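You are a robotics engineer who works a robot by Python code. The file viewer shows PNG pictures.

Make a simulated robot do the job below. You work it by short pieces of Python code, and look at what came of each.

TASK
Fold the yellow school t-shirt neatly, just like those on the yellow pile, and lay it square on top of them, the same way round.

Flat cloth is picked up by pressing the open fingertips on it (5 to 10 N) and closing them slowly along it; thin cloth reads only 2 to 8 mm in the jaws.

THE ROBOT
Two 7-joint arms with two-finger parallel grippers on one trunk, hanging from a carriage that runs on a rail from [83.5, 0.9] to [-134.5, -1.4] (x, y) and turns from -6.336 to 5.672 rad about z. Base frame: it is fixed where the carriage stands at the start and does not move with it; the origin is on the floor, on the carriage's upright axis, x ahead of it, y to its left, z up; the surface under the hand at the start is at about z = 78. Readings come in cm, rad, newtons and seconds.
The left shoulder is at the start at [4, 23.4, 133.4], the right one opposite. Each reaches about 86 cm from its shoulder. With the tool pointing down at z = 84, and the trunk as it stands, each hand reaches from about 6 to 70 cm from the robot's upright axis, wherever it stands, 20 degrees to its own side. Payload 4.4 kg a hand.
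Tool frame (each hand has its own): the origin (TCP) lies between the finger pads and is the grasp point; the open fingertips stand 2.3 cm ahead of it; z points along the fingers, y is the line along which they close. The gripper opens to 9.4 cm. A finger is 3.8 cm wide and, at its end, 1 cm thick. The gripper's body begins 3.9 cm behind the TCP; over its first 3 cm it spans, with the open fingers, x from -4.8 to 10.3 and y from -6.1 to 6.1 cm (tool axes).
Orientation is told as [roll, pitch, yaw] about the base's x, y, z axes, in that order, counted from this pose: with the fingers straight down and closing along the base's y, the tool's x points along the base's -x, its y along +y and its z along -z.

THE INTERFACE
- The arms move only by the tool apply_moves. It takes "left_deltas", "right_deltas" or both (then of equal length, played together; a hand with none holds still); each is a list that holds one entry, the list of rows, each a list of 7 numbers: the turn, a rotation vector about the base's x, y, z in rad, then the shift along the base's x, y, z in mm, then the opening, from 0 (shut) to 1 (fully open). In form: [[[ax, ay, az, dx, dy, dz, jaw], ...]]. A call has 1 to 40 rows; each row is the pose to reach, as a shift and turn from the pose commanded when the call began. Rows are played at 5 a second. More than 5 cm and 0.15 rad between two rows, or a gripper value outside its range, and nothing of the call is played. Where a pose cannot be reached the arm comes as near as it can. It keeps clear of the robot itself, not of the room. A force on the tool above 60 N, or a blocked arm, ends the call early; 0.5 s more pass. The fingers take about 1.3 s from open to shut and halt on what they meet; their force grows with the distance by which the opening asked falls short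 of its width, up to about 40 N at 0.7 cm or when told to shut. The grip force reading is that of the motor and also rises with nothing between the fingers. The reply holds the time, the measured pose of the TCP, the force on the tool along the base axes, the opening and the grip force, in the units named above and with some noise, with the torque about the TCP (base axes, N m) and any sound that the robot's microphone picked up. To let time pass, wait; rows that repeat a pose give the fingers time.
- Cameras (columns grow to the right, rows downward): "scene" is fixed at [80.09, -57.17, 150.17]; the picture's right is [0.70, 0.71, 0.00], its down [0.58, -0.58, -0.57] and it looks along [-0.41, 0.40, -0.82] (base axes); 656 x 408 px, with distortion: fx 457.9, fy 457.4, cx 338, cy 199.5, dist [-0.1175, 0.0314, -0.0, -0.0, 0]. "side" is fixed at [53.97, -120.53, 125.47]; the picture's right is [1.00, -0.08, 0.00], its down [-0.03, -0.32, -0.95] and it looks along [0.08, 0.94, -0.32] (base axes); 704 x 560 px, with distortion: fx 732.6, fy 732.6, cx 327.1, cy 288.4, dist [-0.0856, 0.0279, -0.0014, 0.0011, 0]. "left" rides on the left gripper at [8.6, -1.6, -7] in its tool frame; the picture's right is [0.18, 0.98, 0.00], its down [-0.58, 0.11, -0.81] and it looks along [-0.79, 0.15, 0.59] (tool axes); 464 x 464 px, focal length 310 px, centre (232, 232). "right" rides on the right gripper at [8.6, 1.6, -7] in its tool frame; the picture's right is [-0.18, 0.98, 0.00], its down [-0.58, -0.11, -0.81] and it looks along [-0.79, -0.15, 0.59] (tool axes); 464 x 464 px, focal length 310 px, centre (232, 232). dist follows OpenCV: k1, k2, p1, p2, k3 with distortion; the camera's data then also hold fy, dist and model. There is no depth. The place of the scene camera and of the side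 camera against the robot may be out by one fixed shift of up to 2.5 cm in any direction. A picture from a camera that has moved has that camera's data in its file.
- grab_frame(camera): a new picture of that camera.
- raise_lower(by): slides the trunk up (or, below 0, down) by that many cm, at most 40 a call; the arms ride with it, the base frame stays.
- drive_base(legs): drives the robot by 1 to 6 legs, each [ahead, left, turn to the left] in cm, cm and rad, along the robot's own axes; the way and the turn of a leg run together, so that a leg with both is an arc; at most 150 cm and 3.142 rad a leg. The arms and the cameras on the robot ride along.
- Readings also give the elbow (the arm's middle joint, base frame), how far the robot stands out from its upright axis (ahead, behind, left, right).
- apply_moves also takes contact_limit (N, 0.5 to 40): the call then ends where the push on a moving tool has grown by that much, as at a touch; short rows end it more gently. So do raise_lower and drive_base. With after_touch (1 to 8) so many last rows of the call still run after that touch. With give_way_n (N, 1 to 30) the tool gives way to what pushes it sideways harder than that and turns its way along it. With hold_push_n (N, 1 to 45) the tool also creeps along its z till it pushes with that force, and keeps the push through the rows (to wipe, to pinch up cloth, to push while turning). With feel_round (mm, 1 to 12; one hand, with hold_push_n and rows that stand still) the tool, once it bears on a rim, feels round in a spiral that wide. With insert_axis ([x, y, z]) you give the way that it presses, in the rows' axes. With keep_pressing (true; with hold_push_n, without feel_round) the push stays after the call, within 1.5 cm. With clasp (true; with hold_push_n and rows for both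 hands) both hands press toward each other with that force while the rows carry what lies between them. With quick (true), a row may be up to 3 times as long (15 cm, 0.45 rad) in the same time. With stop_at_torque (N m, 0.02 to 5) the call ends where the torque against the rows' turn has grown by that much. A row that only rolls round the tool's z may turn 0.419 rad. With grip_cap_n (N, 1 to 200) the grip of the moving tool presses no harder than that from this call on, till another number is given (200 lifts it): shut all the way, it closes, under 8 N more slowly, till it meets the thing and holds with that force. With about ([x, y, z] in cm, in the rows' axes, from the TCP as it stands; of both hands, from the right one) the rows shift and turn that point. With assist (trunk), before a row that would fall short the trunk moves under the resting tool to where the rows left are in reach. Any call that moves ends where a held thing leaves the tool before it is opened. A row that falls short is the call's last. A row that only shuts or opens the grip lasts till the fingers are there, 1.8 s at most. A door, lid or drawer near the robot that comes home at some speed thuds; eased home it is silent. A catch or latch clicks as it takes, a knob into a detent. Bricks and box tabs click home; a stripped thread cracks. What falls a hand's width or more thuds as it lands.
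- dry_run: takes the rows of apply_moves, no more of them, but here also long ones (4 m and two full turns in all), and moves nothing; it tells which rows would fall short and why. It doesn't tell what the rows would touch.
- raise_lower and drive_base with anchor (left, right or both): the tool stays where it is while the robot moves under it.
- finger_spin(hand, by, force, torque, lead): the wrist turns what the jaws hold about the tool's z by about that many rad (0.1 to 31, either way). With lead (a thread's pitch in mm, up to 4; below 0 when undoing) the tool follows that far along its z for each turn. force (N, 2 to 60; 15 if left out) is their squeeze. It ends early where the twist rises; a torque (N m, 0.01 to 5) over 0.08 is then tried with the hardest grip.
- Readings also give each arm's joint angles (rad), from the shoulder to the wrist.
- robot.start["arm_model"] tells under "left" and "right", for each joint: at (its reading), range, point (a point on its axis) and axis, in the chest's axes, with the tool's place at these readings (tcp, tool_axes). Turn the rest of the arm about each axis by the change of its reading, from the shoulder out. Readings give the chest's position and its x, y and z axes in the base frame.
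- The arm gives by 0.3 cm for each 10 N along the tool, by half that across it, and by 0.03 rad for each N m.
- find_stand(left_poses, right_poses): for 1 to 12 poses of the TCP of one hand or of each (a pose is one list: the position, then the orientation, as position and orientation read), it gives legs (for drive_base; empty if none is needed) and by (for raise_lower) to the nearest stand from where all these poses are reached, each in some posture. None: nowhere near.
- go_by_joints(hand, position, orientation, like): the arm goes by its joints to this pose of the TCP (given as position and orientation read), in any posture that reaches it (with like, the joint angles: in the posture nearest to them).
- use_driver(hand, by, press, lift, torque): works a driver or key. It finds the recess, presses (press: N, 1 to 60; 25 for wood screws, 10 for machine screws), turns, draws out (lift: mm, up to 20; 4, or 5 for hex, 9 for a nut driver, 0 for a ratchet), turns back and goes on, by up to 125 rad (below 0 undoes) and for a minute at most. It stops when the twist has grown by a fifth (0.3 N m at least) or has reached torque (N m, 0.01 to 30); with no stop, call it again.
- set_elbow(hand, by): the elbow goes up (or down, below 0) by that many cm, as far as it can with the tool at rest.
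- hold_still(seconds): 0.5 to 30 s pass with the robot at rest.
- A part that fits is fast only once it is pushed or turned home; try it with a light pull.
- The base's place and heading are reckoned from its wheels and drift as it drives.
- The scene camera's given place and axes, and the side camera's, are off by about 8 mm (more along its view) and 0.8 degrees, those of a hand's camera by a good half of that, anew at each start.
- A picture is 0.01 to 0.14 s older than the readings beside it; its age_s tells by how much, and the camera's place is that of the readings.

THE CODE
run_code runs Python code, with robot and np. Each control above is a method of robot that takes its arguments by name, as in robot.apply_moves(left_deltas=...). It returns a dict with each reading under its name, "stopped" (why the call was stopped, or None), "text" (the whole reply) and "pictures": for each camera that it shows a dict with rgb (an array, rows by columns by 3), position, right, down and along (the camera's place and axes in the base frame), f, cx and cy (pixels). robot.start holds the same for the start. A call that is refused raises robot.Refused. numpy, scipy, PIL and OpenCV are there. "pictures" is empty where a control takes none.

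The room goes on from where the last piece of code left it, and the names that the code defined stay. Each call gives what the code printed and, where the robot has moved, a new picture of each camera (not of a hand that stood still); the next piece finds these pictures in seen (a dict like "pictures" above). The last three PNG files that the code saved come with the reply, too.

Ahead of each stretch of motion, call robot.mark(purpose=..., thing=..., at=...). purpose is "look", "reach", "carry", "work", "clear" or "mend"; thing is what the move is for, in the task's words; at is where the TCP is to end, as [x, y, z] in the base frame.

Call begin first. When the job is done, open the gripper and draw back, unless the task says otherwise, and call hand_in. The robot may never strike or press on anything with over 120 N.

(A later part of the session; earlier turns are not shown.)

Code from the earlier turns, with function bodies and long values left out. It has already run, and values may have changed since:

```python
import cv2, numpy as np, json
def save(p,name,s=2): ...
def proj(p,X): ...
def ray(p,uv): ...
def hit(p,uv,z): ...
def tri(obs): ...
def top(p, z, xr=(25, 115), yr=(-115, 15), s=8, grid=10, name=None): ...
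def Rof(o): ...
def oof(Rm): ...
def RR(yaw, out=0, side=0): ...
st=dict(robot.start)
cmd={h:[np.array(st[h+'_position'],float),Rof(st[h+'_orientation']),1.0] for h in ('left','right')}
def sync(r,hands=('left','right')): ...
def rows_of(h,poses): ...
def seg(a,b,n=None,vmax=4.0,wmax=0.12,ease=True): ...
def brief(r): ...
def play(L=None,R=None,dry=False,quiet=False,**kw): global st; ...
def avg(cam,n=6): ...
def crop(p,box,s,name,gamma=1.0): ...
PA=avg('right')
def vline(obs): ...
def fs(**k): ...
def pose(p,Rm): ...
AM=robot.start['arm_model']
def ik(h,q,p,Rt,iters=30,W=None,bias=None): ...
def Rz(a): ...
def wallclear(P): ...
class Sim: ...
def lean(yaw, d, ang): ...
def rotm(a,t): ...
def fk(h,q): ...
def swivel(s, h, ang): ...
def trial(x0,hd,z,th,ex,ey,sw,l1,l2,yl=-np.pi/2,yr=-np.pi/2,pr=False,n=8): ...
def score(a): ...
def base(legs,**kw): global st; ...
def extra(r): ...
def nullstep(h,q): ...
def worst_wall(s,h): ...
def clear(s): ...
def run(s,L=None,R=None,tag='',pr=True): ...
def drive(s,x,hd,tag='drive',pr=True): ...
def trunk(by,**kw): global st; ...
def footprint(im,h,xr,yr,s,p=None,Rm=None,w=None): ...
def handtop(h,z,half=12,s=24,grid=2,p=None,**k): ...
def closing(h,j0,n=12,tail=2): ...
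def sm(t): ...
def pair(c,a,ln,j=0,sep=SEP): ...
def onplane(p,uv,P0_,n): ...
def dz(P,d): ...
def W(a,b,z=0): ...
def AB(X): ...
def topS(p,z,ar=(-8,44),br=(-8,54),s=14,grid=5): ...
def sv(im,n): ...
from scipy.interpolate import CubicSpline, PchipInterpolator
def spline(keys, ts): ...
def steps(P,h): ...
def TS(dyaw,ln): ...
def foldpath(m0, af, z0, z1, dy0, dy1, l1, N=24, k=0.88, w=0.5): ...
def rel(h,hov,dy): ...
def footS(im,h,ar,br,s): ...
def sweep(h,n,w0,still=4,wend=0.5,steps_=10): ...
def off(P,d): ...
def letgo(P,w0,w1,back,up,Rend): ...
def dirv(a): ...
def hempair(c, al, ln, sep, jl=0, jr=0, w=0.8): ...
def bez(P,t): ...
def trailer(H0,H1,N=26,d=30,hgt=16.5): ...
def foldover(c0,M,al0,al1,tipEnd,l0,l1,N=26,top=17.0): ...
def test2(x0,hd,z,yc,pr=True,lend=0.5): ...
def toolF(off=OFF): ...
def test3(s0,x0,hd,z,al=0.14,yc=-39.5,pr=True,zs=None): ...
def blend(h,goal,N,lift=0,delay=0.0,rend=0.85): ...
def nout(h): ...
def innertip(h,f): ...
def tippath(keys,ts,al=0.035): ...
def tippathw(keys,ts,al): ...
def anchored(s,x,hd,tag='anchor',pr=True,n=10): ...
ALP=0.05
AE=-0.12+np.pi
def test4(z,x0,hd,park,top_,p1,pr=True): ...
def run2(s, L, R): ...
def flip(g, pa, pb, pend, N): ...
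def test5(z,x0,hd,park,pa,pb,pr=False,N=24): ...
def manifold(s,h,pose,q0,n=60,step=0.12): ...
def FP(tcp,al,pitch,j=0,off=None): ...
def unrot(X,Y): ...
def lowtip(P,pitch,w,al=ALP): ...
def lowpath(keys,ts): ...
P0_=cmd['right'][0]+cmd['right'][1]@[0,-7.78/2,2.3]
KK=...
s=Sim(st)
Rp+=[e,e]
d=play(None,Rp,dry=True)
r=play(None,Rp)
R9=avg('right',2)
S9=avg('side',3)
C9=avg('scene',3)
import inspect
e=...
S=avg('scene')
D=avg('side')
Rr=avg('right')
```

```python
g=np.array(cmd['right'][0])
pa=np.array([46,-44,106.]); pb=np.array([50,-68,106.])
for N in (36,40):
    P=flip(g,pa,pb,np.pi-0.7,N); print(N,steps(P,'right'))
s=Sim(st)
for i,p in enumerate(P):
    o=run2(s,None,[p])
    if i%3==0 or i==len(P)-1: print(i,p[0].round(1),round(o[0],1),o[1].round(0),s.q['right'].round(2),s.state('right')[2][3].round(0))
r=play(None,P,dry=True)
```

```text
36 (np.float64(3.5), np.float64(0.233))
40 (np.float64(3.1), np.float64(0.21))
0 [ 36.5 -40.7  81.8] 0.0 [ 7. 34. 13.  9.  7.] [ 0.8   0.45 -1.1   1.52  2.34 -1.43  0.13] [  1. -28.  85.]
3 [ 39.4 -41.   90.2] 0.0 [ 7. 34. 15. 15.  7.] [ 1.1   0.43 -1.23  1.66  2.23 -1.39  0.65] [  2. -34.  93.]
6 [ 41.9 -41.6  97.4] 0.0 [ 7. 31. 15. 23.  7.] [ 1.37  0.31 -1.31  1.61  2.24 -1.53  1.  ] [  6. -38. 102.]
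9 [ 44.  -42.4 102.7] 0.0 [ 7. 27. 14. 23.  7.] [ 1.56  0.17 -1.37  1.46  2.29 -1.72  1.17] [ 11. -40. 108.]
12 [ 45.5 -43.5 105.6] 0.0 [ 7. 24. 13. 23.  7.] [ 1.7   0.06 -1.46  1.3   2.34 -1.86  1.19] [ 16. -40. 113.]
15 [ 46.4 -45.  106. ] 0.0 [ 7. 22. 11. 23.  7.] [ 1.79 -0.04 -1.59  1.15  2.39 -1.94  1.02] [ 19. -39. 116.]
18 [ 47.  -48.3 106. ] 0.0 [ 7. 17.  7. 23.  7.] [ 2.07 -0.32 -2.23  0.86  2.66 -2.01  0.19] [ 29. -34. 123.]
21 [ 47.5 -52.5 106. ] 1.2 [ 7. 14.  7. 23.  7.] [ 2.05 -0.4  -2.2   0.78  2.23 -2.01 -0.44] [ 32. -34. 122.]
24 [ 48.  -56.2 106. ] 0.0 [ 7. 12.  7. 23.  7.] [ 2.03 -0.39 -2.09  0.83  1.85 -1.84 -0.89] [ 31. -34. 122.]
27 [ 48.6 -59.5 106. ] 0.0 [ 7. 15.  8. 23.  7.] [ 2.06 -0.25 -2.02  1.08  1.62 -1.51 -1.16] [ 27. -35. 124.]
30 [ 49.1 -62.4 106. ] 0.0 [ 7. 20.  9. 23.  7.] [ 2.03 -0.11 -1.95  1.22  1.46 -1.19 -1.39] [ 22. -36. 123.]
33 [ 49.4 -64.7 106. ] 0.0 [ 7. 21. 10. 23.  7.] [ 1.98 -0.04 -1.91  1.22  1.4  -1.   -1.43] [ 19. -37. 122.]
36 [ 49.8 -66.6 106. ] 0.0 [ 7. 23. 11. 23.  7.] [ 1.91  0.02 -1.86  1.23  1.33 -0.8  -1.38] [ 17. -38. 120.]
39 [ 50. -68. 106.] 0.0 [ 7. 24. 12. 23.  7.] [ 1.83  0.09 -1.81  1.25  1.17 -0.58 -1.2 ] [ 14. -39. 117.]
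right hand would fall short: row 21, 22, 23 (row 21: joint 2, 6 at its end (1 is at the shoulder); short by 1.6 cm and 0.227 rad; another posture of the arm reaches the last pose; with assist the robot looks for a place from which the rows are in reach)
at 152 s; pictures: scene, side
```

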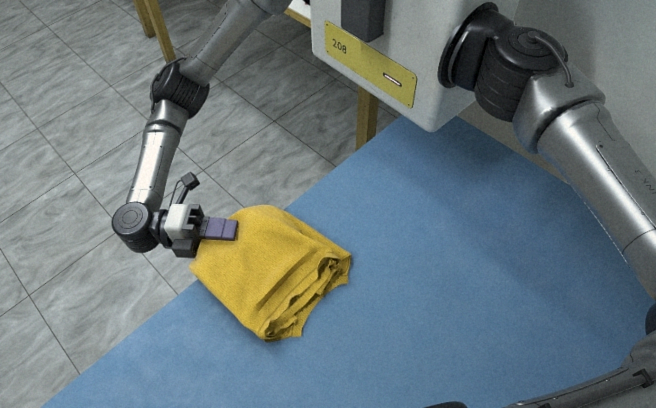

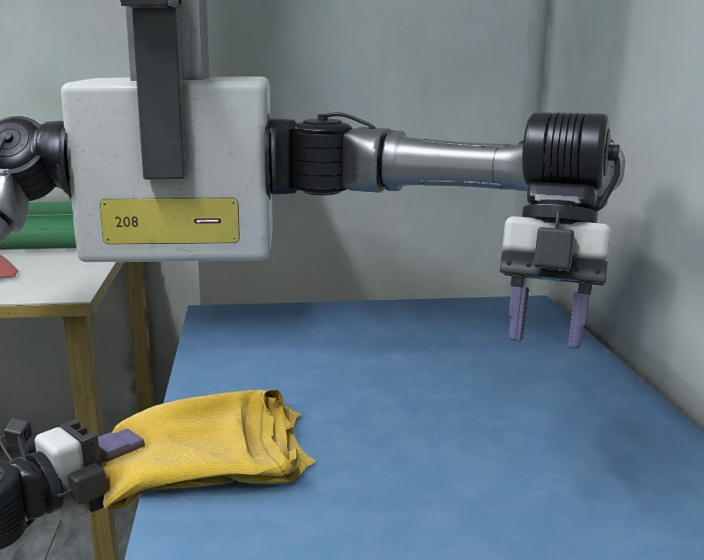

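```python
def lift1(g,pa,al1,p1,N=15):
    out=[]
    for i in range(1,N+1):
        t=i/N; w=0.45*t+0.55*sm(t)
        p=g+(pa-g)*w
        out.append(FP(p,ALP+(al1-ALP)*t*t,p1*(0.75*t+0.25*sm(t))))
    return out
def spin1(pa,al1,p1,pm,pmid,pb,pend,N=34):
    ts=np.array([0,0.42,0.72,1.0])*N
    K=np.array([[*pa,al1,p1],[*pm,al1+(AE-al1)*0.55,pmid],[*(np.array(pm)*0.45+np.array(pb)*0.55),al1+(AE-al1)*0.92,pmid*0.65+pend*0.35],[*pb,AE,pend]])
    f_=PchipInterpolator(ts,K); return [FP(f_(t)[:3],f_(t)[3],f_(t)[4]) for t in range(1,N+1)]
res=[]
for pa_ in ([45,-41,104.5],[44,-43,104.5]):
  s0=Sim(st); o0=run2(s0,None,lift1(g,np.array(pa_,float),ALP+0.1,1.4))
  for pm in ([44,-42,105],[44,-47,105],[47,-45,105],[48,-50,105],[42,-50,105]):
    for pmid in (1.57,1.8):
        s=s0.copy(); o=run2(s,None,spin1(pa_,ALP+0.1,1.4,pm,pmid,pb,np.pi-0.7,20))
        print(pa_,pm,pmid,round(o0[0],1),o0[2],'|',round(o[0],1),o[1].round(0),o[2],round(o[3],2),s.q['right'].round(2))
print(AM['right']['range'])
```

```text
[45, -41, 104.5] [44, -42, 105] 1.57 0.0 0.19 | 0.0 [ 7. 17.  7. 23.  7.] 0.0 0.25 [ 1.83  0.09 -1.81  1.25  1.17 -0.58 -1.2 ]
[45, -41, 104.5] [44, -42, 105] 1.8 0.0 0.19 | 0.0 [ 7. 17.  7. 23.  7.] 0.0 0.23 [ 1.85  0.08 -1.85  1.25  1.19 -0.55 -1.18]
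[45, -41, 104.5] [44, -47, 105] 1.57 0.0 0.19 | 0.0 [ 7. 16.  7. 23.  7.] 0.0 0.27 [ 1.85  0.08 -1.85  1.25  1.19 -0.55 -1.18]
[45, -41, 104.5] [44, -47, 105] 1.8 0.0 0.19 | 0.0 [ 7. 16.  7. 23.  7.] 0.0 0.26 [ 1.87  0.08 -1.87  1.25  1.2  -0.54 -1.17]
[45, -41, 104.5] [47, -45, 105] 1.57 0.0 0.19 | 0.0 [ 7. 14.  6. 23.  7.] 0.0 0.27 [ 1.84  0.09 -1.83  1.25  1.18 -0.56 -1.19]
[45, -41, 104.5] [47, -45, 105] 1.8 0.0 0.19 | 0.0 [ 7. 14.  6. 23.  7.] 0.0 0.25 [ 1.86  0.08 -1.85  1.25  1.19 -0.55 -1.18]
[45, -41, 104.5] [48, -50, 105] 1.57 0.0 0.19 | 0.0 [ 7. 12.  6. 23.  7.] 0.0 0.31 [ 1.87  0.08 -1.87  1.25  1.2  -0.54 -1.17]
[45, -41, 104.5] [48, -50, 105] 1.8 0.0 0.19 | 0.0 [ 7. 12.  6. 23.  7.] 0.0 0.29 [ 1.87  0.08 -1.88  1.25  1.2  -0.53 -1.16]
[45, -41, 104.5] [42, -50, 105] 1.57 0.0 0.19 | 0.0 [ 7. 18.  7. 23.  7.] 0.0 0.29 [ 1.87  0.08 -1.88  1.25  1.2  -0.53 -1.16]
[45, -41, 104.5] [42, -50, 105] 1.8 0.0 0.19 | 0.0 [ 7. 18.  7. 23.  7.] 0.0 0.27 [ 1.88  0.07 -1.89  1.25  1.21 -0.52 -1.16]
[44, -43, 104.5] [44, -42, 105] 1.57 0.0 0.16 | 0.0 [ 7. 17.  7. 23.  7.] 0.0 0.24 [ 1.83  0.09 -1.82  1.25  1.18 -0.57 -1.19]
[44, -43, 104.5] [44, -42, 105] 1.8 0.0 0.16 | 0.0 [ 7. 17.  6. 23.  7.] 0.0 0.22 [ 1.86  0.08 -1.85  1.25  1.19 -0.55 -1.18]
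[44, -43, 104.5] [44, -47, 105] 1.57 0.0 0.16 | 0.0 [ 7. 16.  7. 23.  7.] 0.0 0.27 [ 1.86  0.08 -1.86  1.25  1.2  -0.55 -1.17]
[44, -43, 104.5] [44, -47, 105] 1.8 0.0 0.16 | 0.0 [ 7. 16.  7. 23.  7.] 0.0 0.24 [ 1.87  0.08 -1.88  1.25  1.21 -0.53 -1.16]
[44, -43, 104.5] [47, -45, 105] 1.57 0.0 0.16 | 0.0 [ 7. 14.  6. 23.  7.] 0.0 0.26 [ 1.85  0.08 -1.84  1.25  1.19 -0.56 -1.18]
[44, -43, 104.5] [47, -45, 105] 1.8 0.0 0.16 | 0.0 [ 7. 14.  6. 23.  7.] 0.0 0.24 [ 1.86  0.08 -1.86  1.25  1.2  -0.54 -1.17]
[44, -43, 104.5] [48, -50, 105] 1.57 0.0 0.16 | 0.0 [ 7. 12.  6. 23.  7.] 0.0 0.3 [ 1.87  0.08 -1.87  1.25  1.2  -0.53 -1.17]
[44, -43, 104.5] [48, -50, 105] 1.8 0.0 0.16 | 0.0 [ 7. 12.  6. 23.  7.] 0.0 0.27 [ 1.87  0.08 -1.88  1.25  1.21 -0.53 -1.16]
[44, -43, 104.5] [42, -50, 105] 1.57 0.0 0.16 | 0.0 [ 7. 18.  7. 23.  7.] 0.0 0.28 [ 1.87  0.08 -1.88  1.25  1.21 -0.53 -1.16]
[44, -43, 104.5] [42, -50, 105] 1.8 0.0 0.16 | 0.0 [ 7. 18.  7. 23.  7.] 0.0 0.26 [ 1.88  0.07 -1.9   1.25  1.22 -0.52 -1.15]
[[-1.15192, 2.96706], [-0.40143, 2.56563], [-2.56563, 2.56563], [0.03491, 2.51327], [-2.86234, 2.86234], [-2.00713, 2.00713], [-3.00197, 3.00197]]
at 152 s; pictures: none, as the robot has not moved
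```

```python
pa=np.array([45,-41,105.]); 
L1=lift1(g,pa,ALP+0.1,1.4,15); S1=spin1(pa,ALP+0.1,1.4,[44,-42,105.5],1.8,pb,np.pi-0.7,20)
print(steps(L1,'right'))
r=play(None,L1+S1,dry=True)
ok='would fall short' not in r['text']
if ok:
    robot.mark(purpose="carry",thing="folded yellow school t-shirt",at=[45,-41,105])
    r=play(None,L1); extra(r)
```

```text
(np.float64(2.4), np.float64(0.105))
every row is in reach
t 155.2 stopped None
left [80.01, -56.01, 100.02] [0.002, -0.346, -2.005] F [1.2, -0.6, -1.6] w 4.23 g 0.2 elb [95.7, -22.0, 108.5]
right [45.11, -40.94, 104.9] [0.218, 0.654, -1.286] F [1.8, -0.9, -1.1] w 0.61 g 23.9 elb [14.2, -40.2, 111.4]
  ! stops so far: 1
at 155 s; pictures: scene, right, side
```

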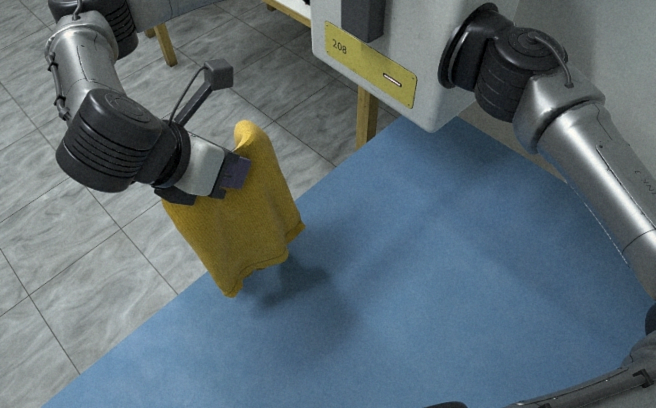

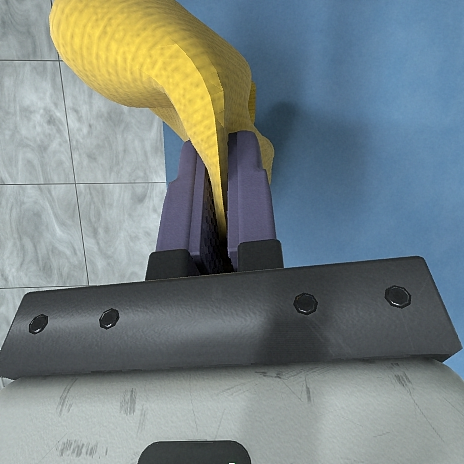

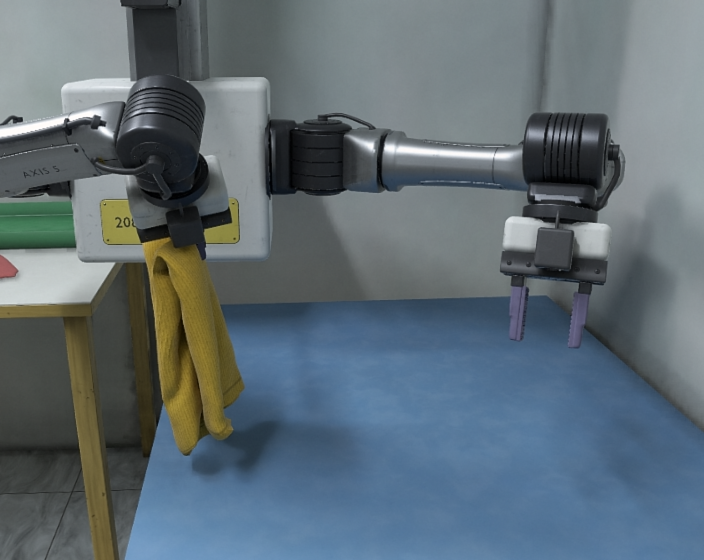

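```python
S=avg('scene'); D=avg('side')
crop(S,(120,90,360,330),4,'s.png',0.8); crop(D,(100,200,300,500),4,'d.png',0.8)
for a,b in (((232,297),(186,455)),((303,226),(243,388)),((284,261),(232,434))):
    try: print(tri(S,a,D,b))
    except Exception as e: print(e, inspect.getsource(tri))
print(st['right_joint angles'])
```

```text
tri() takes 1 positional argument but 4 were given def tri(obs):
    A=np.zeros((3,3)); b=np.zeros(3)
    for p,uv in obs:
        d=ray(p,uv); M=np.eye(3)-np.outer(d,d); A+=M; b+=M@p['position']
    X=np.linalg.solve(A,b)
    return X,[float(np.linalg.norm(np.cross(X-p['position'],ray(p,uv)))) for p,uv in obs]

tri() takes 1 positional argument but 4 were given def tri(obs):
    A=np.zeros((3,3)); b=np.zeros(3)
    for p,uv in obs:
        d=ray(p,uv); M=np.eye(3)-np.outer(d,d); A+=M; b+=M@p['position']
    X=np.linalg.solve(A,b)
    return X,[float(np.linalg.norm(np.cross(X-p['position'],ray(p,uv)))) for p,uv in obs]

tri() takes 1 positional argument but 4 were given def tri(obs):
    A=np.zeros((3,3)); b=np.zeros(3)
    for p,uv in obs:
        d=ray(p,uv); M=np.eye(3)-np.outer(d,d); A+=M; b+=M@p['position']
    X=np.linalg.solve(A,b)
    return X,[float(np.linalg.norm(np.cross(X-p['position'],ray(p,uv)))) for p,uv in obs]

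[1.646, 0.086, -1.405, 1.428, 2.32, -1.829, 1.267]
at 162 s; pictures: s.png, d.png
```

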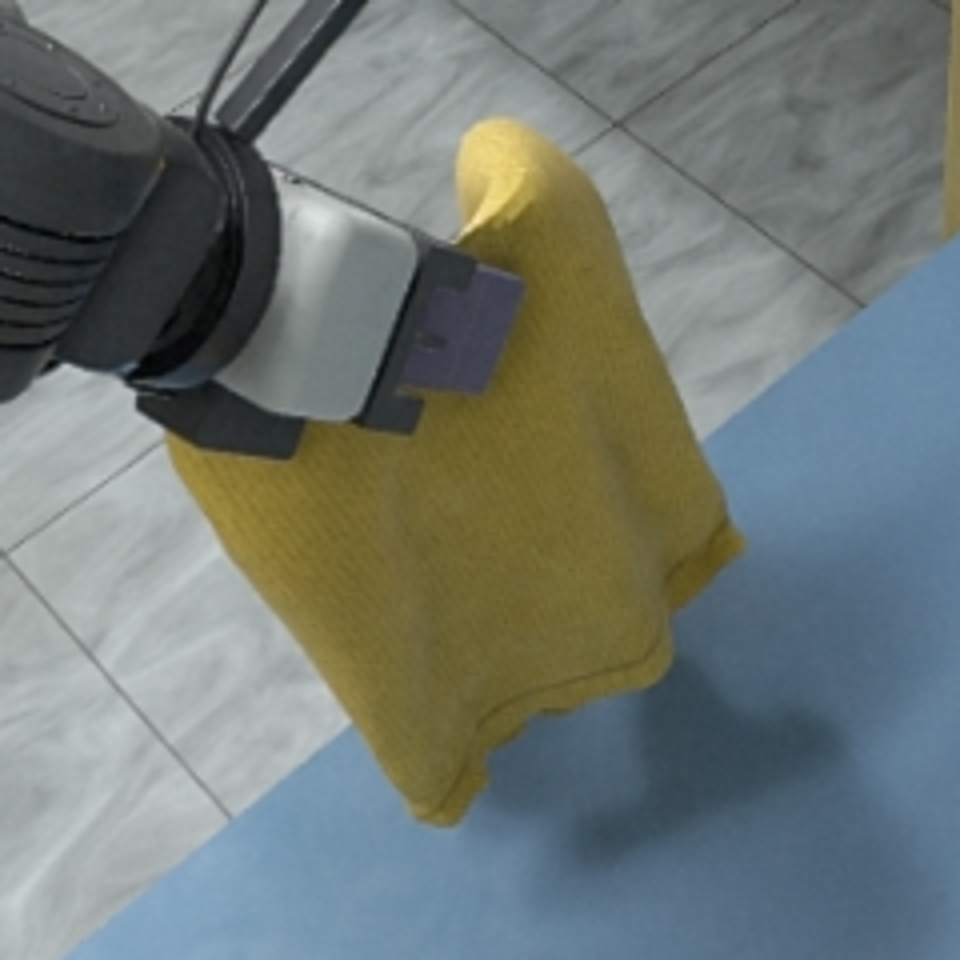

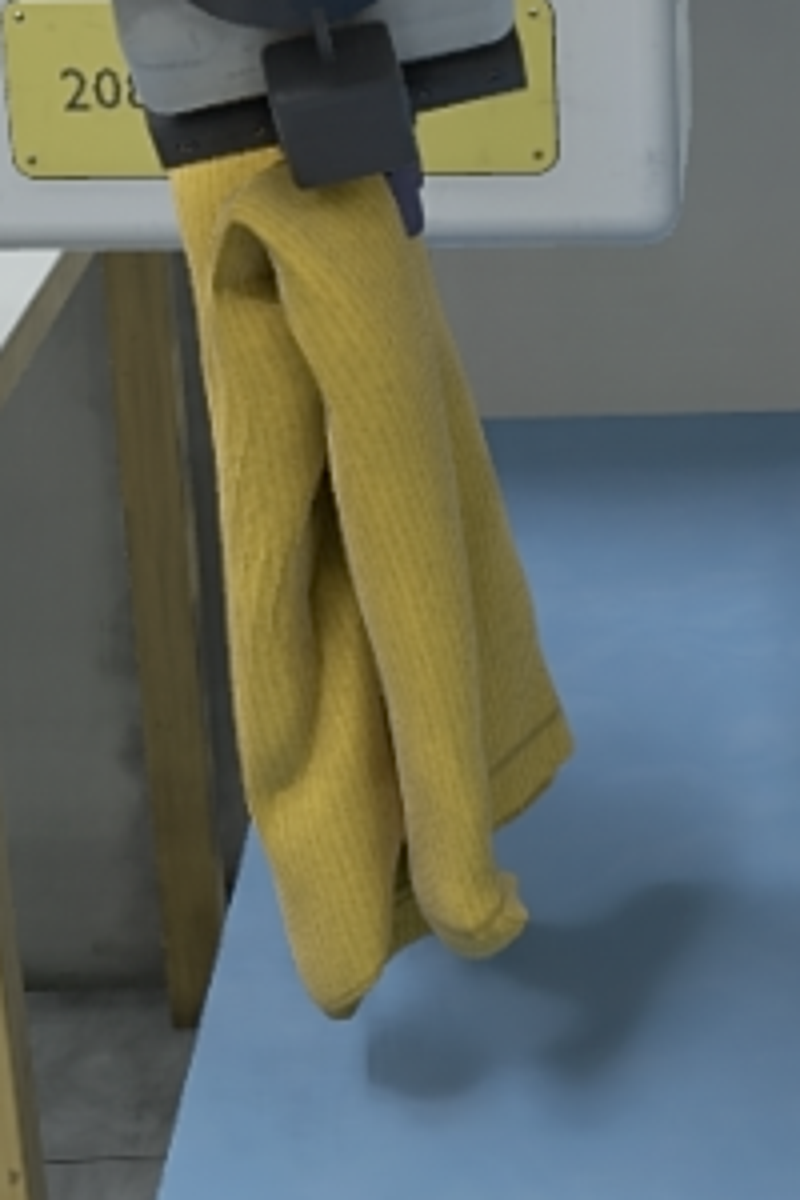

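```python
def spin2(pa,al1,p1,pm,pmid,pb,pend,N=32):
    ts=np.array([0,0.42,0.72,1.0])
    K=np.array([[*pa,al1,p1],[*pm,al1+(AE-al1)*0.55,pmid],[*(np.array(pm)*0.45+np.array(pb)*0.55),al1+(AE-al1)*0.92,pmid*0.65+pend*0.35],[*pb,AE,pend]])
    f_=PchipInterpolator(ts,K); out=[]
    for i in range(1,N+1):
        t=i/N; t=t-0.55*t*(1-t)**5
        y=f_(t); out.append(FP(y[:3],y[3],y[4]))
    return out
S1=spin2(pa,ALP+0.1,1.4,[44,-42,105.5],1.8,pb,np.pi-0.7,34); print(steps(S1,'right'))
s=Sim(st); print(run2(s,None,S1),s.q['right'].round(2))
r=play(None,S1,dry=True)
if 'would fall short' not in r['text'] and steps(S1,'right')[1]<0.15:
    robot.mark(purpose="carry",thing="folded yellow school t-shirt",at=[50,-68,106])
    r=play(None,S1); extra(r); print(r['right_joint angles'])
```

```text
(np.float64(1.9), np.float64(0.135))
(np.float64(0.00038073854612694503), array([ 6.61795561, 16.68312312,  5.90065875, 22.96634489,  7.11795561]), 0.0, np.float64(0.12990878307855258)) [ 1.87  0.08 -1.88  1.25  1.21 -0.53 -1.17]
every row is in reach
t 172.2 stopped None
left [80.0, -56.0, 100.02] [0.0, -0.346, -2.005] F [0.4, 0.1, -1.5] w 4.23 g 0.0 elb [95.7, -22.0, 108.5]
right [50.09, -67.95, 105.99] [-0.979, 0.408, 0.911] F [-1.3, 1.9, -1.3] w 0.53 g 39.9 elb [14.3, -39.2, 117.1]
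  ! stops so far: 1
[1.833, 0.084, -1.806, 1.257, 1.168, -0.59, -1.187]
at 172 s; pictures: scene, right, side
```

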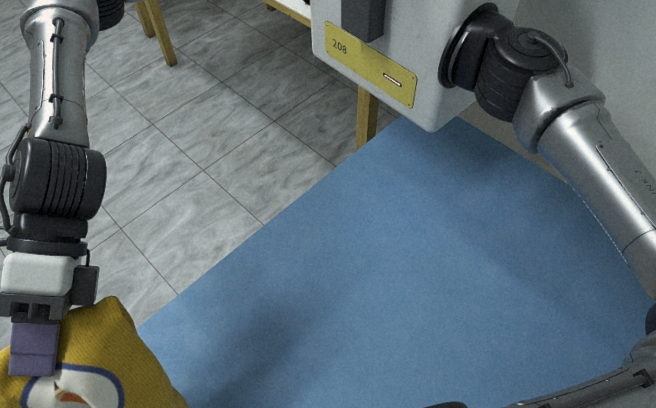

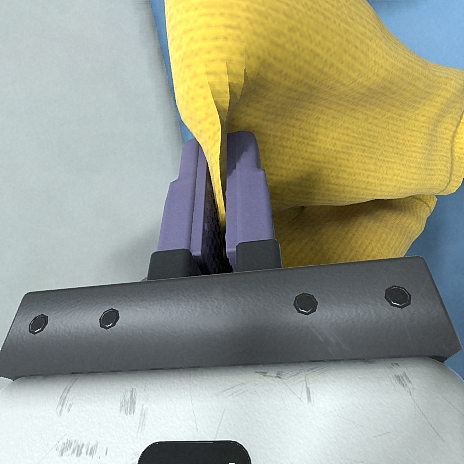

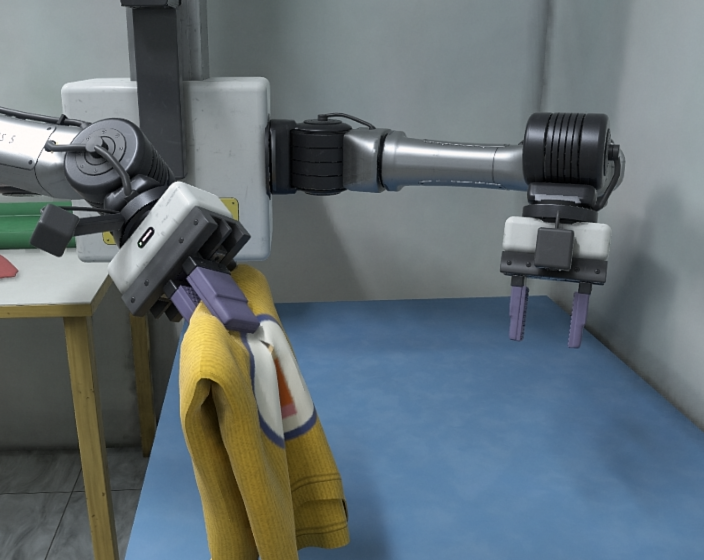

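```python
Lc=avg('left'); sv(Lc['rgb'],'l.png')
def simlay(x0,hd,pr=True,pend=0.52,zend=86.0):
    s=Sim(st); pl,pr_=s.pose('left'),s.pose('right'); xs,hs=s.x,s.hd; rs=[]; out={}
    for t in np.linspace(0,1,9)[1:]:
        s.x=xs+(x0-xs)*t; s.y=0.0106*s.x; s.hd=hs+(hd-hs)*t; rs.append(run2(s,[pl],[pr_]))
    out['base']=(max(r[0] for r in rs),np.min([r[1] for r in rs],0),min(r[2] for r in rs),max(r[3] for r in rs)); qb=s.q['right'].copy(); el=s.state('left')[2][3]
    p2=np.array([71,-96.3,106.]); p1=np.array(cmd['right'][0])
    out['out']=run2(s,None,[FP(p1+(p2-p1)*t,AE,np.pi-0.7+0.2*t) for t in np.linspace(0,1,9)]); qc=s.q['right'].copy()
    p3=np.array([51.2,-94,zend])
    out['lay']=run2(s,None,[FP(p2+(p3-p2)*t,AE,np.pi-0.5+(0.5-pend)*t) for t in np.linspace(0,1,10)])
    if pr:
        print('x0',x0,'hd',hd)
        for k,o in out.items(): print('  ',k,round(o[0],1),o[1].round(0),o[2],round(o[3],2))
        print('  ',qb.round(2),qc.round(2),s.q['right'].round(2),el.round(0),s.state('right')[2][3].round(0))
    return s
for x0,hd in ((60,-0.76),(58,-0.85),(55,-0.95),(60,-1.0),(52,-1.1)): simlay(x0,hd)
```

```text
x0 60 hd -0.76
   base 0.0 [ 5. 24.  9. 21.  5.] 0.34 0.25
   out 0.0 [ 5. 22.  9. 21. 10.] 0.35 0.36
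   lay 0.0 [ 5. 22.  9.  8. 10.] 0.0 0.27
   [ 2.22  1.91 -1.84  2.17  1.14 -1.04 -1.56] [ 1.75  0.93 -1.84  0.73  2.03 -0.4  -2.21] [ 0.87  1.25 -1.03  0.9   2.49 -0.34 -3.  ] [ 93. -20. 111.] [ 32. -53. 100.]
x0 58 hd -0.85
   base 0.0 [ 4. 24. 10. 23.  5.] 0.37 0.23
   out 0.0 [ 6. 19. 10. 23.  8.] 0.38 0.47
   lay 0.0 [ 6. 19. 10.  8.  8.] 0.07 0.15
   [ 2.2   1.71 -1.94  2.14  1.08 -0.94 -1.41] [ 1.65  0.66 -1.65  0.44  2.08 -0.49 -2.4 ] [ 1.07  1.08 -1.19  0.81  2.38 -0.35 -2.93] [ 95. -21. 110.] [ 31. -52.  99.]
x0 55 hd -0.95
   base 0.0 [ 5. 24. 12. 23.  5.] 0.43 0.19
   out 5.5 [ 7. 18. 12. 23.  7.] 0.21 0.43
   lay 5.6 [ 7. 18. 12.  8.  7.] 0.18 0.13
   [ 2.12  1.45 -1.98  2.08  1.   -0.85 -1.22] [ 1.57  0.41 -1.42  0.24  2.   -0.53 -2.5 ] [ 1.11  0.82 -1.    0.65  2.03 -0.43 -2.82] [ 96. -21. 110.] [ 32. -52.  97.]
x0 60 hd -1.0
   base 0.0 [ 2. 24. 12. 23.  3.] 0.46 0.19
   out 4.6 [ 3. 17. 12. 23.  4.] 0.23 0.4
   lay 4.7 [ 3. 17. 12.  8.  4.] 0.01 0.12
   [ 2.14  1.5  -1.98  2.06  1.1  -0.8  -1.37] [ 1.58  0.43 -1.42  0.26  2.05 -0.56 -2.57] [ 1.12  0.77 -0.92  0.53  2.09 -0.54 -2.99] [ 99. -23. 110.] [ 36. -51.  97.]
x0 52 hd -1.1
   base 0.0 [ 4. 24. 14. 23.  5.] 0.55 0.14
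   out 7.9 [ 5. 17. 13. 23.  6.] 0.0 0.44
   lay 12.2 [ 5. 17. 13.  8.  6.] 0.0 0.34
   [ 2.02  1.13 -1.95  1.96  0.96 -0.76 -1.07] [ 1.61  0.11 -1.3   0.03  1.91 -0.49 -2.56] [ 1.21  0.39 -0.4   0.27  1.47 -0.58 -3.  ] [ 97. -22. 110.] [ 37. -50.  98.]
at 174 s; pictures: l.png
```

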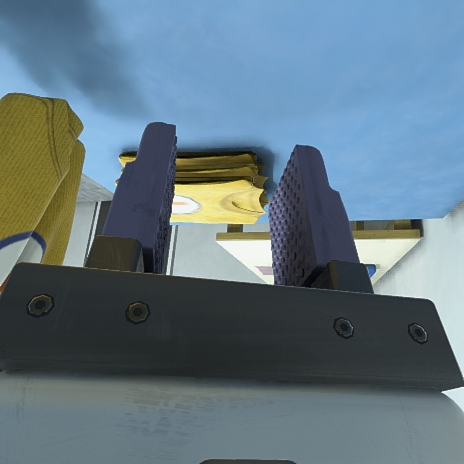

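```python
def simlegs(way,pend=0.52,zend=86.0):
    s=Sim(st); pl,pr_=s.pose('left'),s.pose('right'); out={}
    for k,(x0,hd) in enumerate(way):
        xs,hs=s.x,s.hd; rs=[]
        for t in np.linspace(0,1,9)[1:]:
            s.x=xs+(x0-xs)*t; s.y=0.0106*s.x; s.hd=hs+(hd-hs)*t; rs.append(run2(s,[pl],[pr_]))
        print('  leg',k,round(max(r[0] for r in rs),1),np.min([r[1] for r in rs],0).round(0),min(r[2] for r in rs),round(max(r[3] for r in rs),2),s.q['right'].round(2),s.q['left'].round(2),s.state('left')[2][3].round(0),s.state('right')[2][3].round(0))
    sb=s.copy()
    p2=np.array([71,-96.3,106.]); p1=np.array(cmd['right'][0])
    out['out']=run2(s,None,[FP(p1+(p2-p1)*t,AE,np.pi-0.7+0.2*t) for t in np.linspace(0,1,15)]); qc=s.q['right'].copy()
    p3=np.array([51.2,-94,zend])
    out['lay']=run2(s,None,[FP(p2+(p3-p2)*t,AE,np.pi-0.5+(0.5-pend)*t) for t in np.linspace(0,1,15)])
    for k,o in out.items(): print('  ',k,round(o[0],1),o[1].round(0),o[2],round(o[3],2))
    print('  ',qc.round(2),s.q['right'].round(2),s.state('right')[2][3].round(0))
    return sb,s
for way in ([(39.36,-0.78),(58,-0.78)],[(39.36,-0.76),(60,-0.76)],[(39.36,-0.8),(56,-0.8)],[(39.36,-0.7),(56,-0.7)]):
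    print(way); simlegs(way)
```

```text
[(39.36, -0.78), (58, -0.78)]
  leg 0 0.0 [ 5. 24. 10. 23.  8.] 0.45 0.17 [ 2.08  1.29 -1.97  2.07  0.82 -1.01 -0.89] [ 1.64 -0.23 -1.36  0.46  1.6  -1.42 -0.54] [ 76. -19. 111.] [  9. -53. 113.]
  leg 1 0.0 [ 5. 24.  9. 22. 11.] 0.34 0.09 [ 2.19  1.83 -1.87  2.17  1.09 -1.   -1.47] [ 1.65 -0.29 -1.44  0.9   1.57 -1.36 -0.03] [ 92. -20. 111.] [ 15. -42. 103.]
   out 0.0 [ 5. 21.  9. 22. 11.] 0.35 0.24
   lay 0.0 [ 5. 21.  9.  8. 11.] 0.06 0.12
   [ 1.7   0.84 -1.76  0.64  2.   -0.43 -2.22] [ 0.97  1.2  -1.13  0.89  2.44 -0.31 -2.94] [ 31. -53. 100.]
[(39.36, -0.76), (60, -0.76)]
  leg 0 0.0 [ 5. 24.  9. 23.  8.] 0.43 0.17 [ 2.09  1.33 -1.97  2.08  0.82 -1.02 -0.9 ] [ 1.65 -0.3  -1.36  0.34  1.61 -1.42 -0.61] [ 74. -19. 111.] [  9. -53. 113.]
  leg 1 0.0 [ 5. 24.  9. 21. 10.] 0.33 0.09 [ 2.2   1.91 -1.83  2.17  1.14 -1.03 -1.56] [ 1.65 -0.35 -1.45  0.87  1.58 -1.35 -0.01] [ 93. -20. 111.] [ 16. -40. 102.]
   out 0.0 [ 5. 22.  9. 21. 10.] 0.35 0.22
   lay 0.0 [ 5. 22.  9.  8. 10.] 0.0 0.17
   [ 1.74  0.93 -1.82  0.73  2.01 -0.41 -2.2 ] [ 0.87  1.25 -1.03  0.9   2.49 -0.34 -3.  ] [ 32. -53. 100.]
[(39.36, -0.8), (56, -0.8)]
  leg 0 0.0 [ 6. 24. 10. 23.  8.] 0.46 0.16 [ 2.07  1.26 -1.96  2.05  0.82 -1.   -0.88] [ 1.63 -0.17 -1.37  0.54  1.6  -1.41 -0.5 ] [ 77. -19. 111.] [  9. -52. 114.]
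  leg 1 0.0 [ 5. 24. 10. 23. 11.] 0.35 0.08 [ 2.18  1.74 -1.9   2.17  1.05 -0.98 -1.38] [ 1.64 -0.24 -1.43  0.92  1.56 -1.36 -0.04] [ 92. -20. 111.] [ 14. -43. 105.]
   out 0.0 [ 5. 21. 10. 23. 11.] 0.36 0.29
   lay 0.0 [ 5. 21. 10.  8. 11.] 0.13 0.1
   [ 1.67  0.73 -1.69  0.52  2.01 -0.45 -2.28] [ 1.04  1.14 -1.19  0.88  2.36 -0.29 -2.87] [ 30. -53. 100.]
[(39.36, -0.7), (56, -0.7)]
  leg 0 1.4 [ 4. 24.  8. 23.  8.] 0.39 0.19 [ 2.12  1.43 -1.98  2.12  0.82 -1.06 -0.94] [ 1.69 -0.4  -1.57  0.23  1.85 -1.38 -0.68] [ 71. -19. 112.] [  9. -53. 111.]
  leg 1 0.7 [ 4. 24.  8. 22. 15.] 0.3 0.07 [ 2.21  1.91 -1.83  2.21  1.07 -1.07 -1.47] [ 1.73 -0.4  -1.6   0.74  1.79 -1.28 -0.17] [ 88. -19. 113.] [ 15. -43. 102.]
   out 0.0 [ 4. 22.  8. 22. 15.] 0.31 0.24
   lay 0.0 [ 4. 23.  8.  8. 15.] 0.03 0.15
   [ 1.77  0.95 -1.87  0.75  1.93 -0.38 -2.09] [ 0.88  1.31 -1.12  0.97  2.54 -0.24 -2.97] [ 29. -54. 101.]
at 174 s; pictures: none, as the robot has not moved
```

```python
hd0=st['robot x, y, heading'][2]; x00=st['robot x, y, heading'][0]; hd1=-0.80; Dd=56.5-x00
legs=[[0,0,hd1-hd0],[Dd*np.cos(0.0107-hd1),Dd*np.sin(0.0107-hd1),0]]
robot.mark(purpose="carry",thing="folded yellow school t-shirt",at=[50,-68,106])
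r=base(legs,anchor='both'); extra(r); print(r['left_joint angles'],r['right_joint angles'])
```

```text
t 185.3 stopped None
left [80.03, -55.99, 99.99] [0.002, -0.351, -2.005] F [0.9, 2.8, -1.6] w 4.23 g 0.2 elb [91.2, -19.9, 110.4]
right [50.06, -67.93, 105.9] [-0.981, 0.412, 0.911] F [-0.2, 0.6, -0.1] w 0.53 g 39.5 elb [13.7, -42.6, 105.0]
[56.31, 0.37, -0.784] [62.0, 9.0, 31.0, 67.0] [56.4, 0.6, 107.9]
  ! stops so far: 1
[1.627, -0.279, -1.4, 0.88, 1.531, -1.375, -0.059] [2.075, 1.777, -1.796, 2.168, 1.063, -0.969, -1.4]
at 185 s; pictures: scene, side
```

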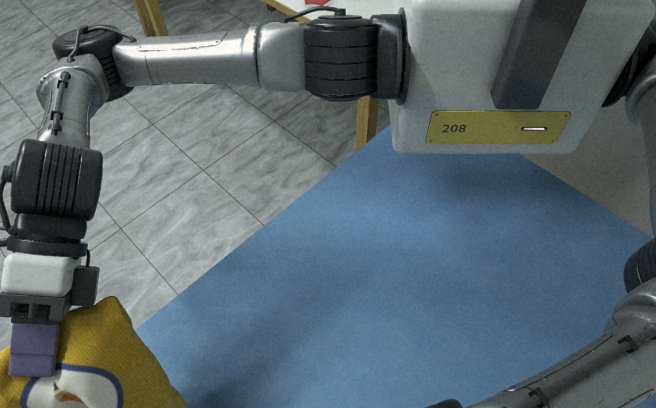

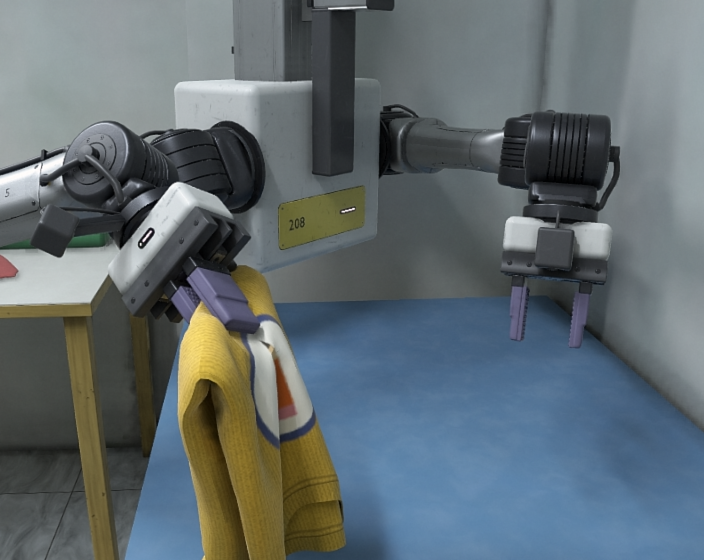

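```python
Lc2=avg('left'); Rr=avg('right'); D=avg('side')
PILE=np.array([[73,-86.5,83.3],[70.7,-106.3,83.3],[49,-103.2,83.3],[52,-84.5,83.3]])
def ov(p,name,s=2,box=None,pts=None,rot=False,gamma=1.0):
    a=p['rgb']
    if gamma!=1: a=(255*(a/255.)**gamma).astype(np.uint8)
    im=cv2.resize(a,None,fx=s,fy=s,interpolation=cv2.INTER_CUBIC)
    uv=(proj(p,PILE)+0.5)*s
    cv2.polylines(im,[uv.round().astype(np.int32)],True,(255,0,0),1)
    if pts is not None:
        for u in (proj(p,np.array(pts,float))+0.5)*s: cv2.circle(im,tuple(int(x) for x in u),3,(255,0,255),-1)
    if box: im=im[box[1]*s:box[3]*s,box[0]*s:box[2]*s]
    if rot: im=np.rot90(im,2)
    sv(np.ascontiguousarray(im),name)
ov(Lc2,'l.png',4,(0,60,300,280),rot=True); ov(Rr,'r.png',2)
ov(PA,'pa.png',2)
print(Lc2['position'],Rr['position'],PA['position'])
```

```text
[ 82.94 -45.92 103.49] [ 40.66 -69.28 111.78] [ 42.84 -66.5  112.2 ]
at 193 s; pictures: l.png, r.png, pa.png
```

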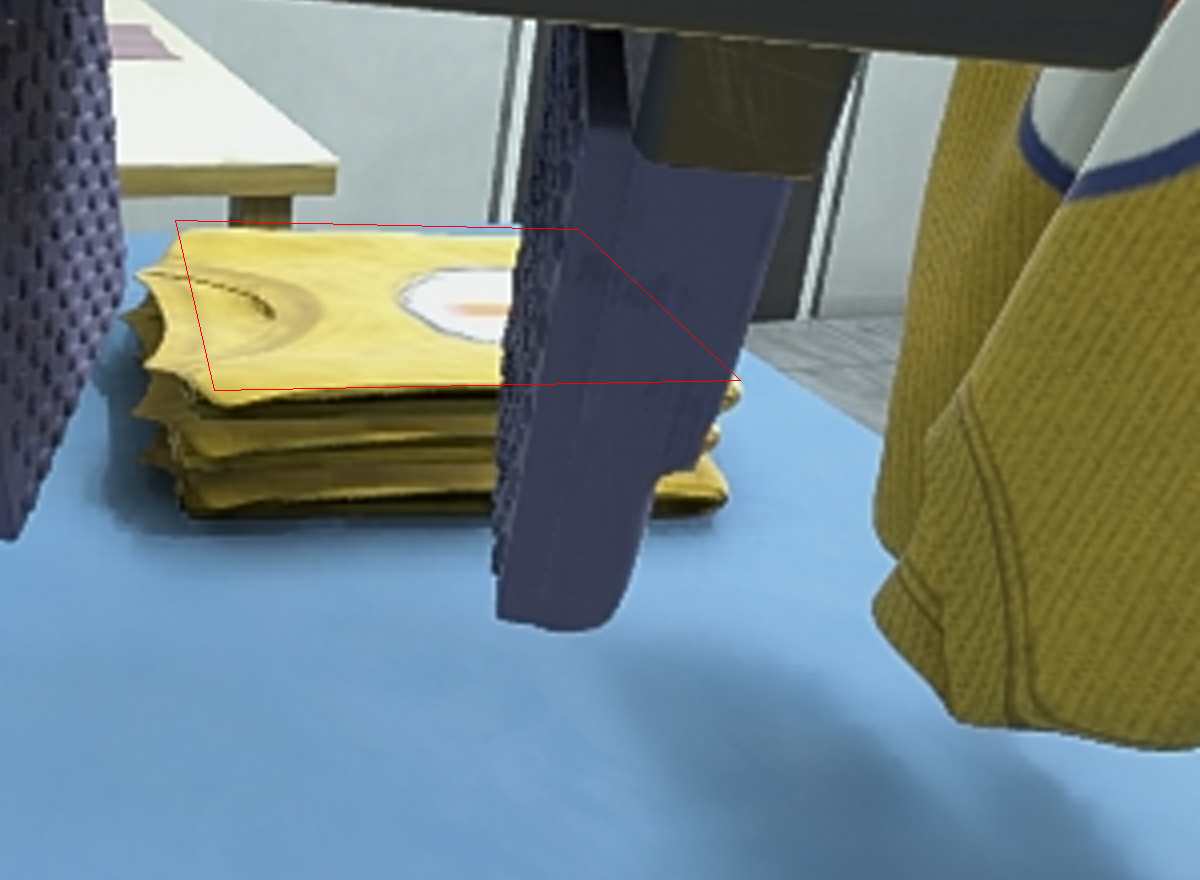

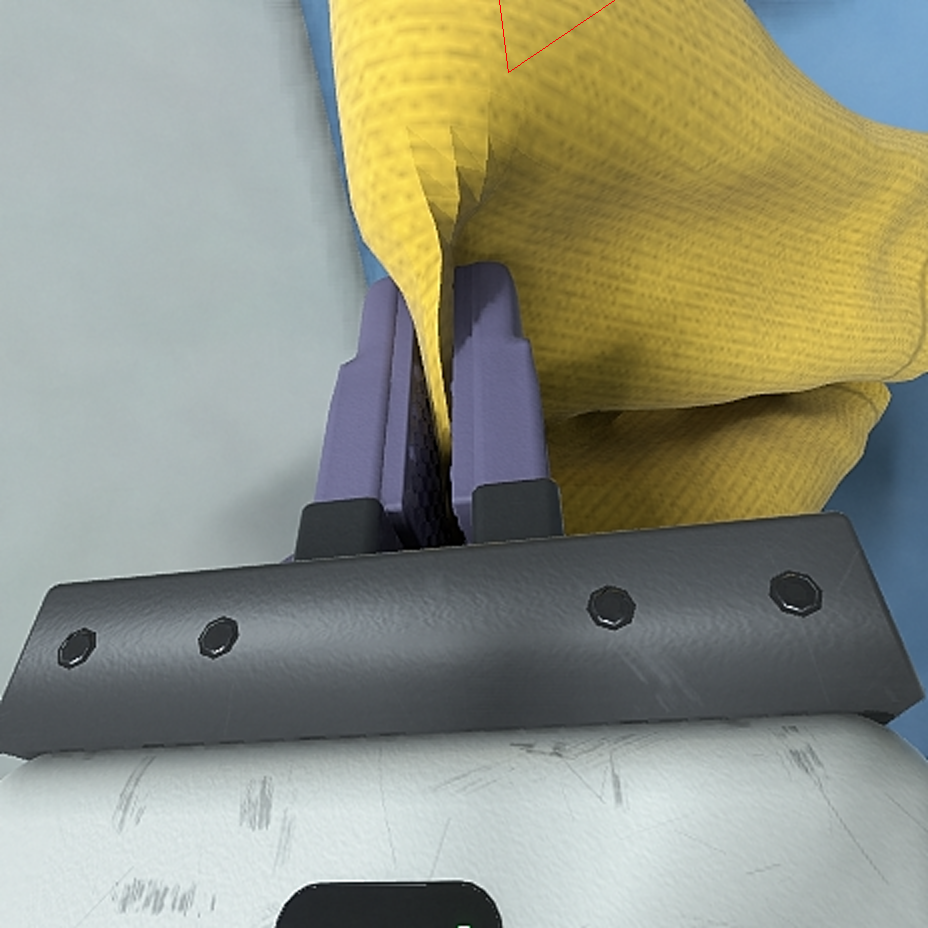

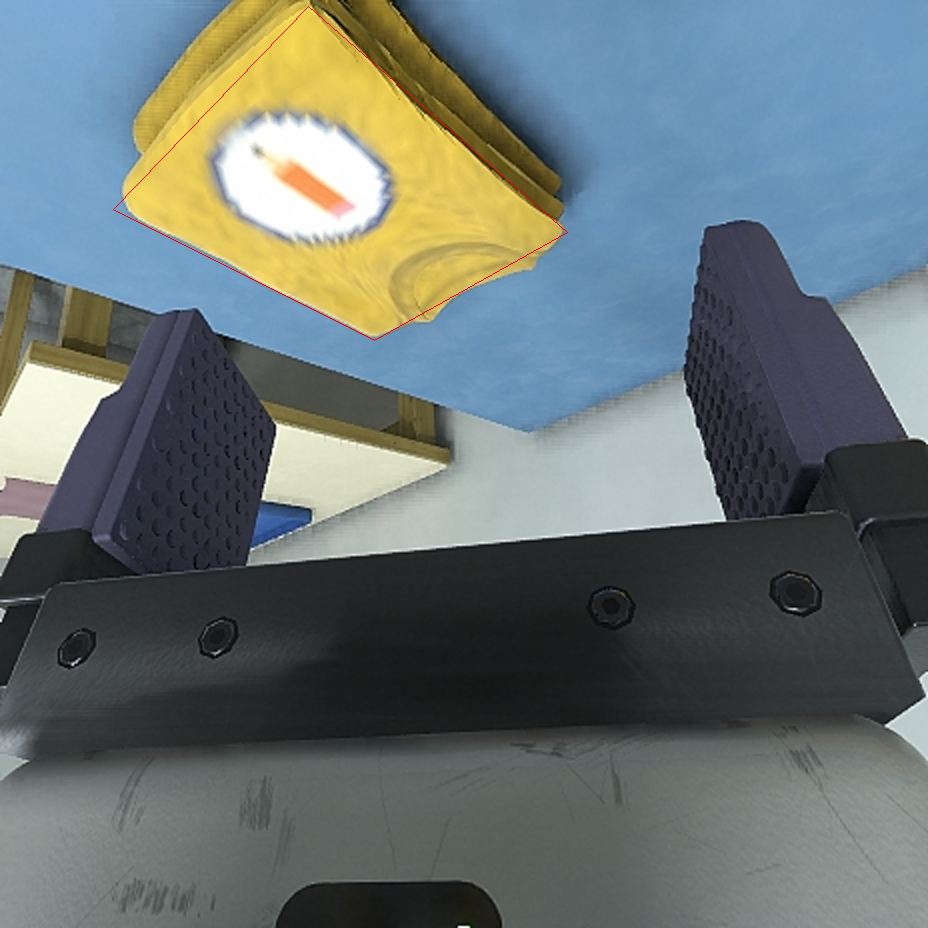

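```python
def aty(p,uv,y):
    d=ray(p,uv); t=(y-p['position'][1])/d[1]; return (p['position']+t*d).round(1)
for uv,y in (((203,559),-77),((245,559),-78),((298,559),-74),((343,547),-62),((181,385),-77),((210,378),-78)): print(uv,aty(D,uv,y))
for uv in ((5,93),(60,100),(81,128),(80,145)):
    print('L',uv,aty(Lc2,uv,-59),aty(Lc2,uv,-63),aty(Lc2,uv,-75))
crop(D,(140,230,400,560),3,'d.png',0.8); crop(Lc2,(0,60,160,300),4,'l.png',0.7)
def U(u,v,z): # pile axes: u from the fold end toward the collar, v to +y
    a=-0.12; return np.array([50.2+u*np.cos(a)-v*np.sin(a),-93.9+u*np.sin(a)+v*np.cos(a),z])
for u in (24,26,28):
  for dal in (0,-0.12):
    for pt in (0.5,0.3,0.1):
        s=Sim(st); P=seg(tuple(cmd['right']),FP(U(u,0,106),AE+dal,np.pi-pt),12); o=run2(s,None,P)
        print(u,dal,pt,round(o[0],1),s.q['right'].round(2))
```

```text
(203, 559) [ 48.6 -77.   90.4]
(245, 559) [ 51.7 -78.   91.1]
(298, 559) [ 55.5 -74.   87.6]
(343, 547) [ 60.3 -62.   79. ]
(181, 385) [ 48.  -77.  104.4]
(210, 378) [ 50.  -78.  105.3]
L (5, 93) [ 62.2 -59.   89. ] [ 55.8 -63.   84.6] [ 36.8 -75.   71.4]
L (60, 100) [ 67.2 -59.   90.4] [ 62.4 -63.   86.4] [ 48.  -75.   74.4]
L (81, 128) [ 69.4 -59.   92.8] [ 65.2 -63.   89.5] [ 52.8 -75.   79.6]
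L (80, 145) [ 69.6 -59.   93.9] [ 65.5 -63.   91. ] [ 53.3 -75.   82.3]
24 0 0.5 0.0 [ 1.64  0.64 -1.58  0.36  1.99 -0.5  -2.37]
24 0 0.3 0.0 [ 1.57  0.71 -1.46  0.48  2.09 -0.36 -2.4 ]
24 0 0.1 0.0 [ 1.76  0.67 -2.4   0.52  1.06  0.3  -0.46]
24 -0.12 0.5 0.0 [ 1.68  0.68 -1.76  0.5   1.72 -0.41 -1.9 ]
24 -0.12 0.3 0.0 [ 1.68  0.73 -1.85  0.6   1.83 -0.19 -1.81]
24 -0.12 0.1 0.0 [ 1.65  0.75 -1.85  0.63  0.62  0.02 -0.47]
26 0 0.5 1.7 [ 1.61  0.5  -1.42  0.12  2.01 -0.56 -2.55]
26 0 0.3 0.1 [ 1.58  0.53 -1.28  0.16  2.17 -0.46 -2.68]
26 0 0.1 0.0 [ 1.7   0.56 -2.5   0.33  1.01  0.35 -0.26]
26 -0.12 0.5 0.0 [ 1.64  0.51 -1.59  0.18  1.87 -0.47 -2.22]
26 -0.12 0.3 0.0 [ 1.63  0.64 -1.7   0.45  1.9  -0.24 -1.99]
26 -0.12 0.1 0.0 [ 1.66  0.66 -1.98  0.51  0.69  0.07 -0.42]
28 0 0.5 4.4 [ 1.59  0.57 -1.49  0.32  1.92 -0.5  -2.34]
28 0 0.3 3.1 [ 1.55  0.47 -1.12  0.09  2.06 -0.47 -2.72]
28 0 0.1 3.8 [ 1.63  0.46 -2.57  0.12  0.94  0.41 -0.02]
28 -0.12 0.5 3.2 [ 1.61  0.45 -1.53  0.11  1.87 -0.48 -2.27]
28 -0.12 0.3 1.2 [ 1.58  0.43 -1.27  0.06  1.99 -0.36 -2.51]
28 -0.12 0.1 0.0 [ 1.64  0.49 -2.34  0.22  0.77  0.21 -0.12]
at 193 s; pictures: d.png, l.png
```

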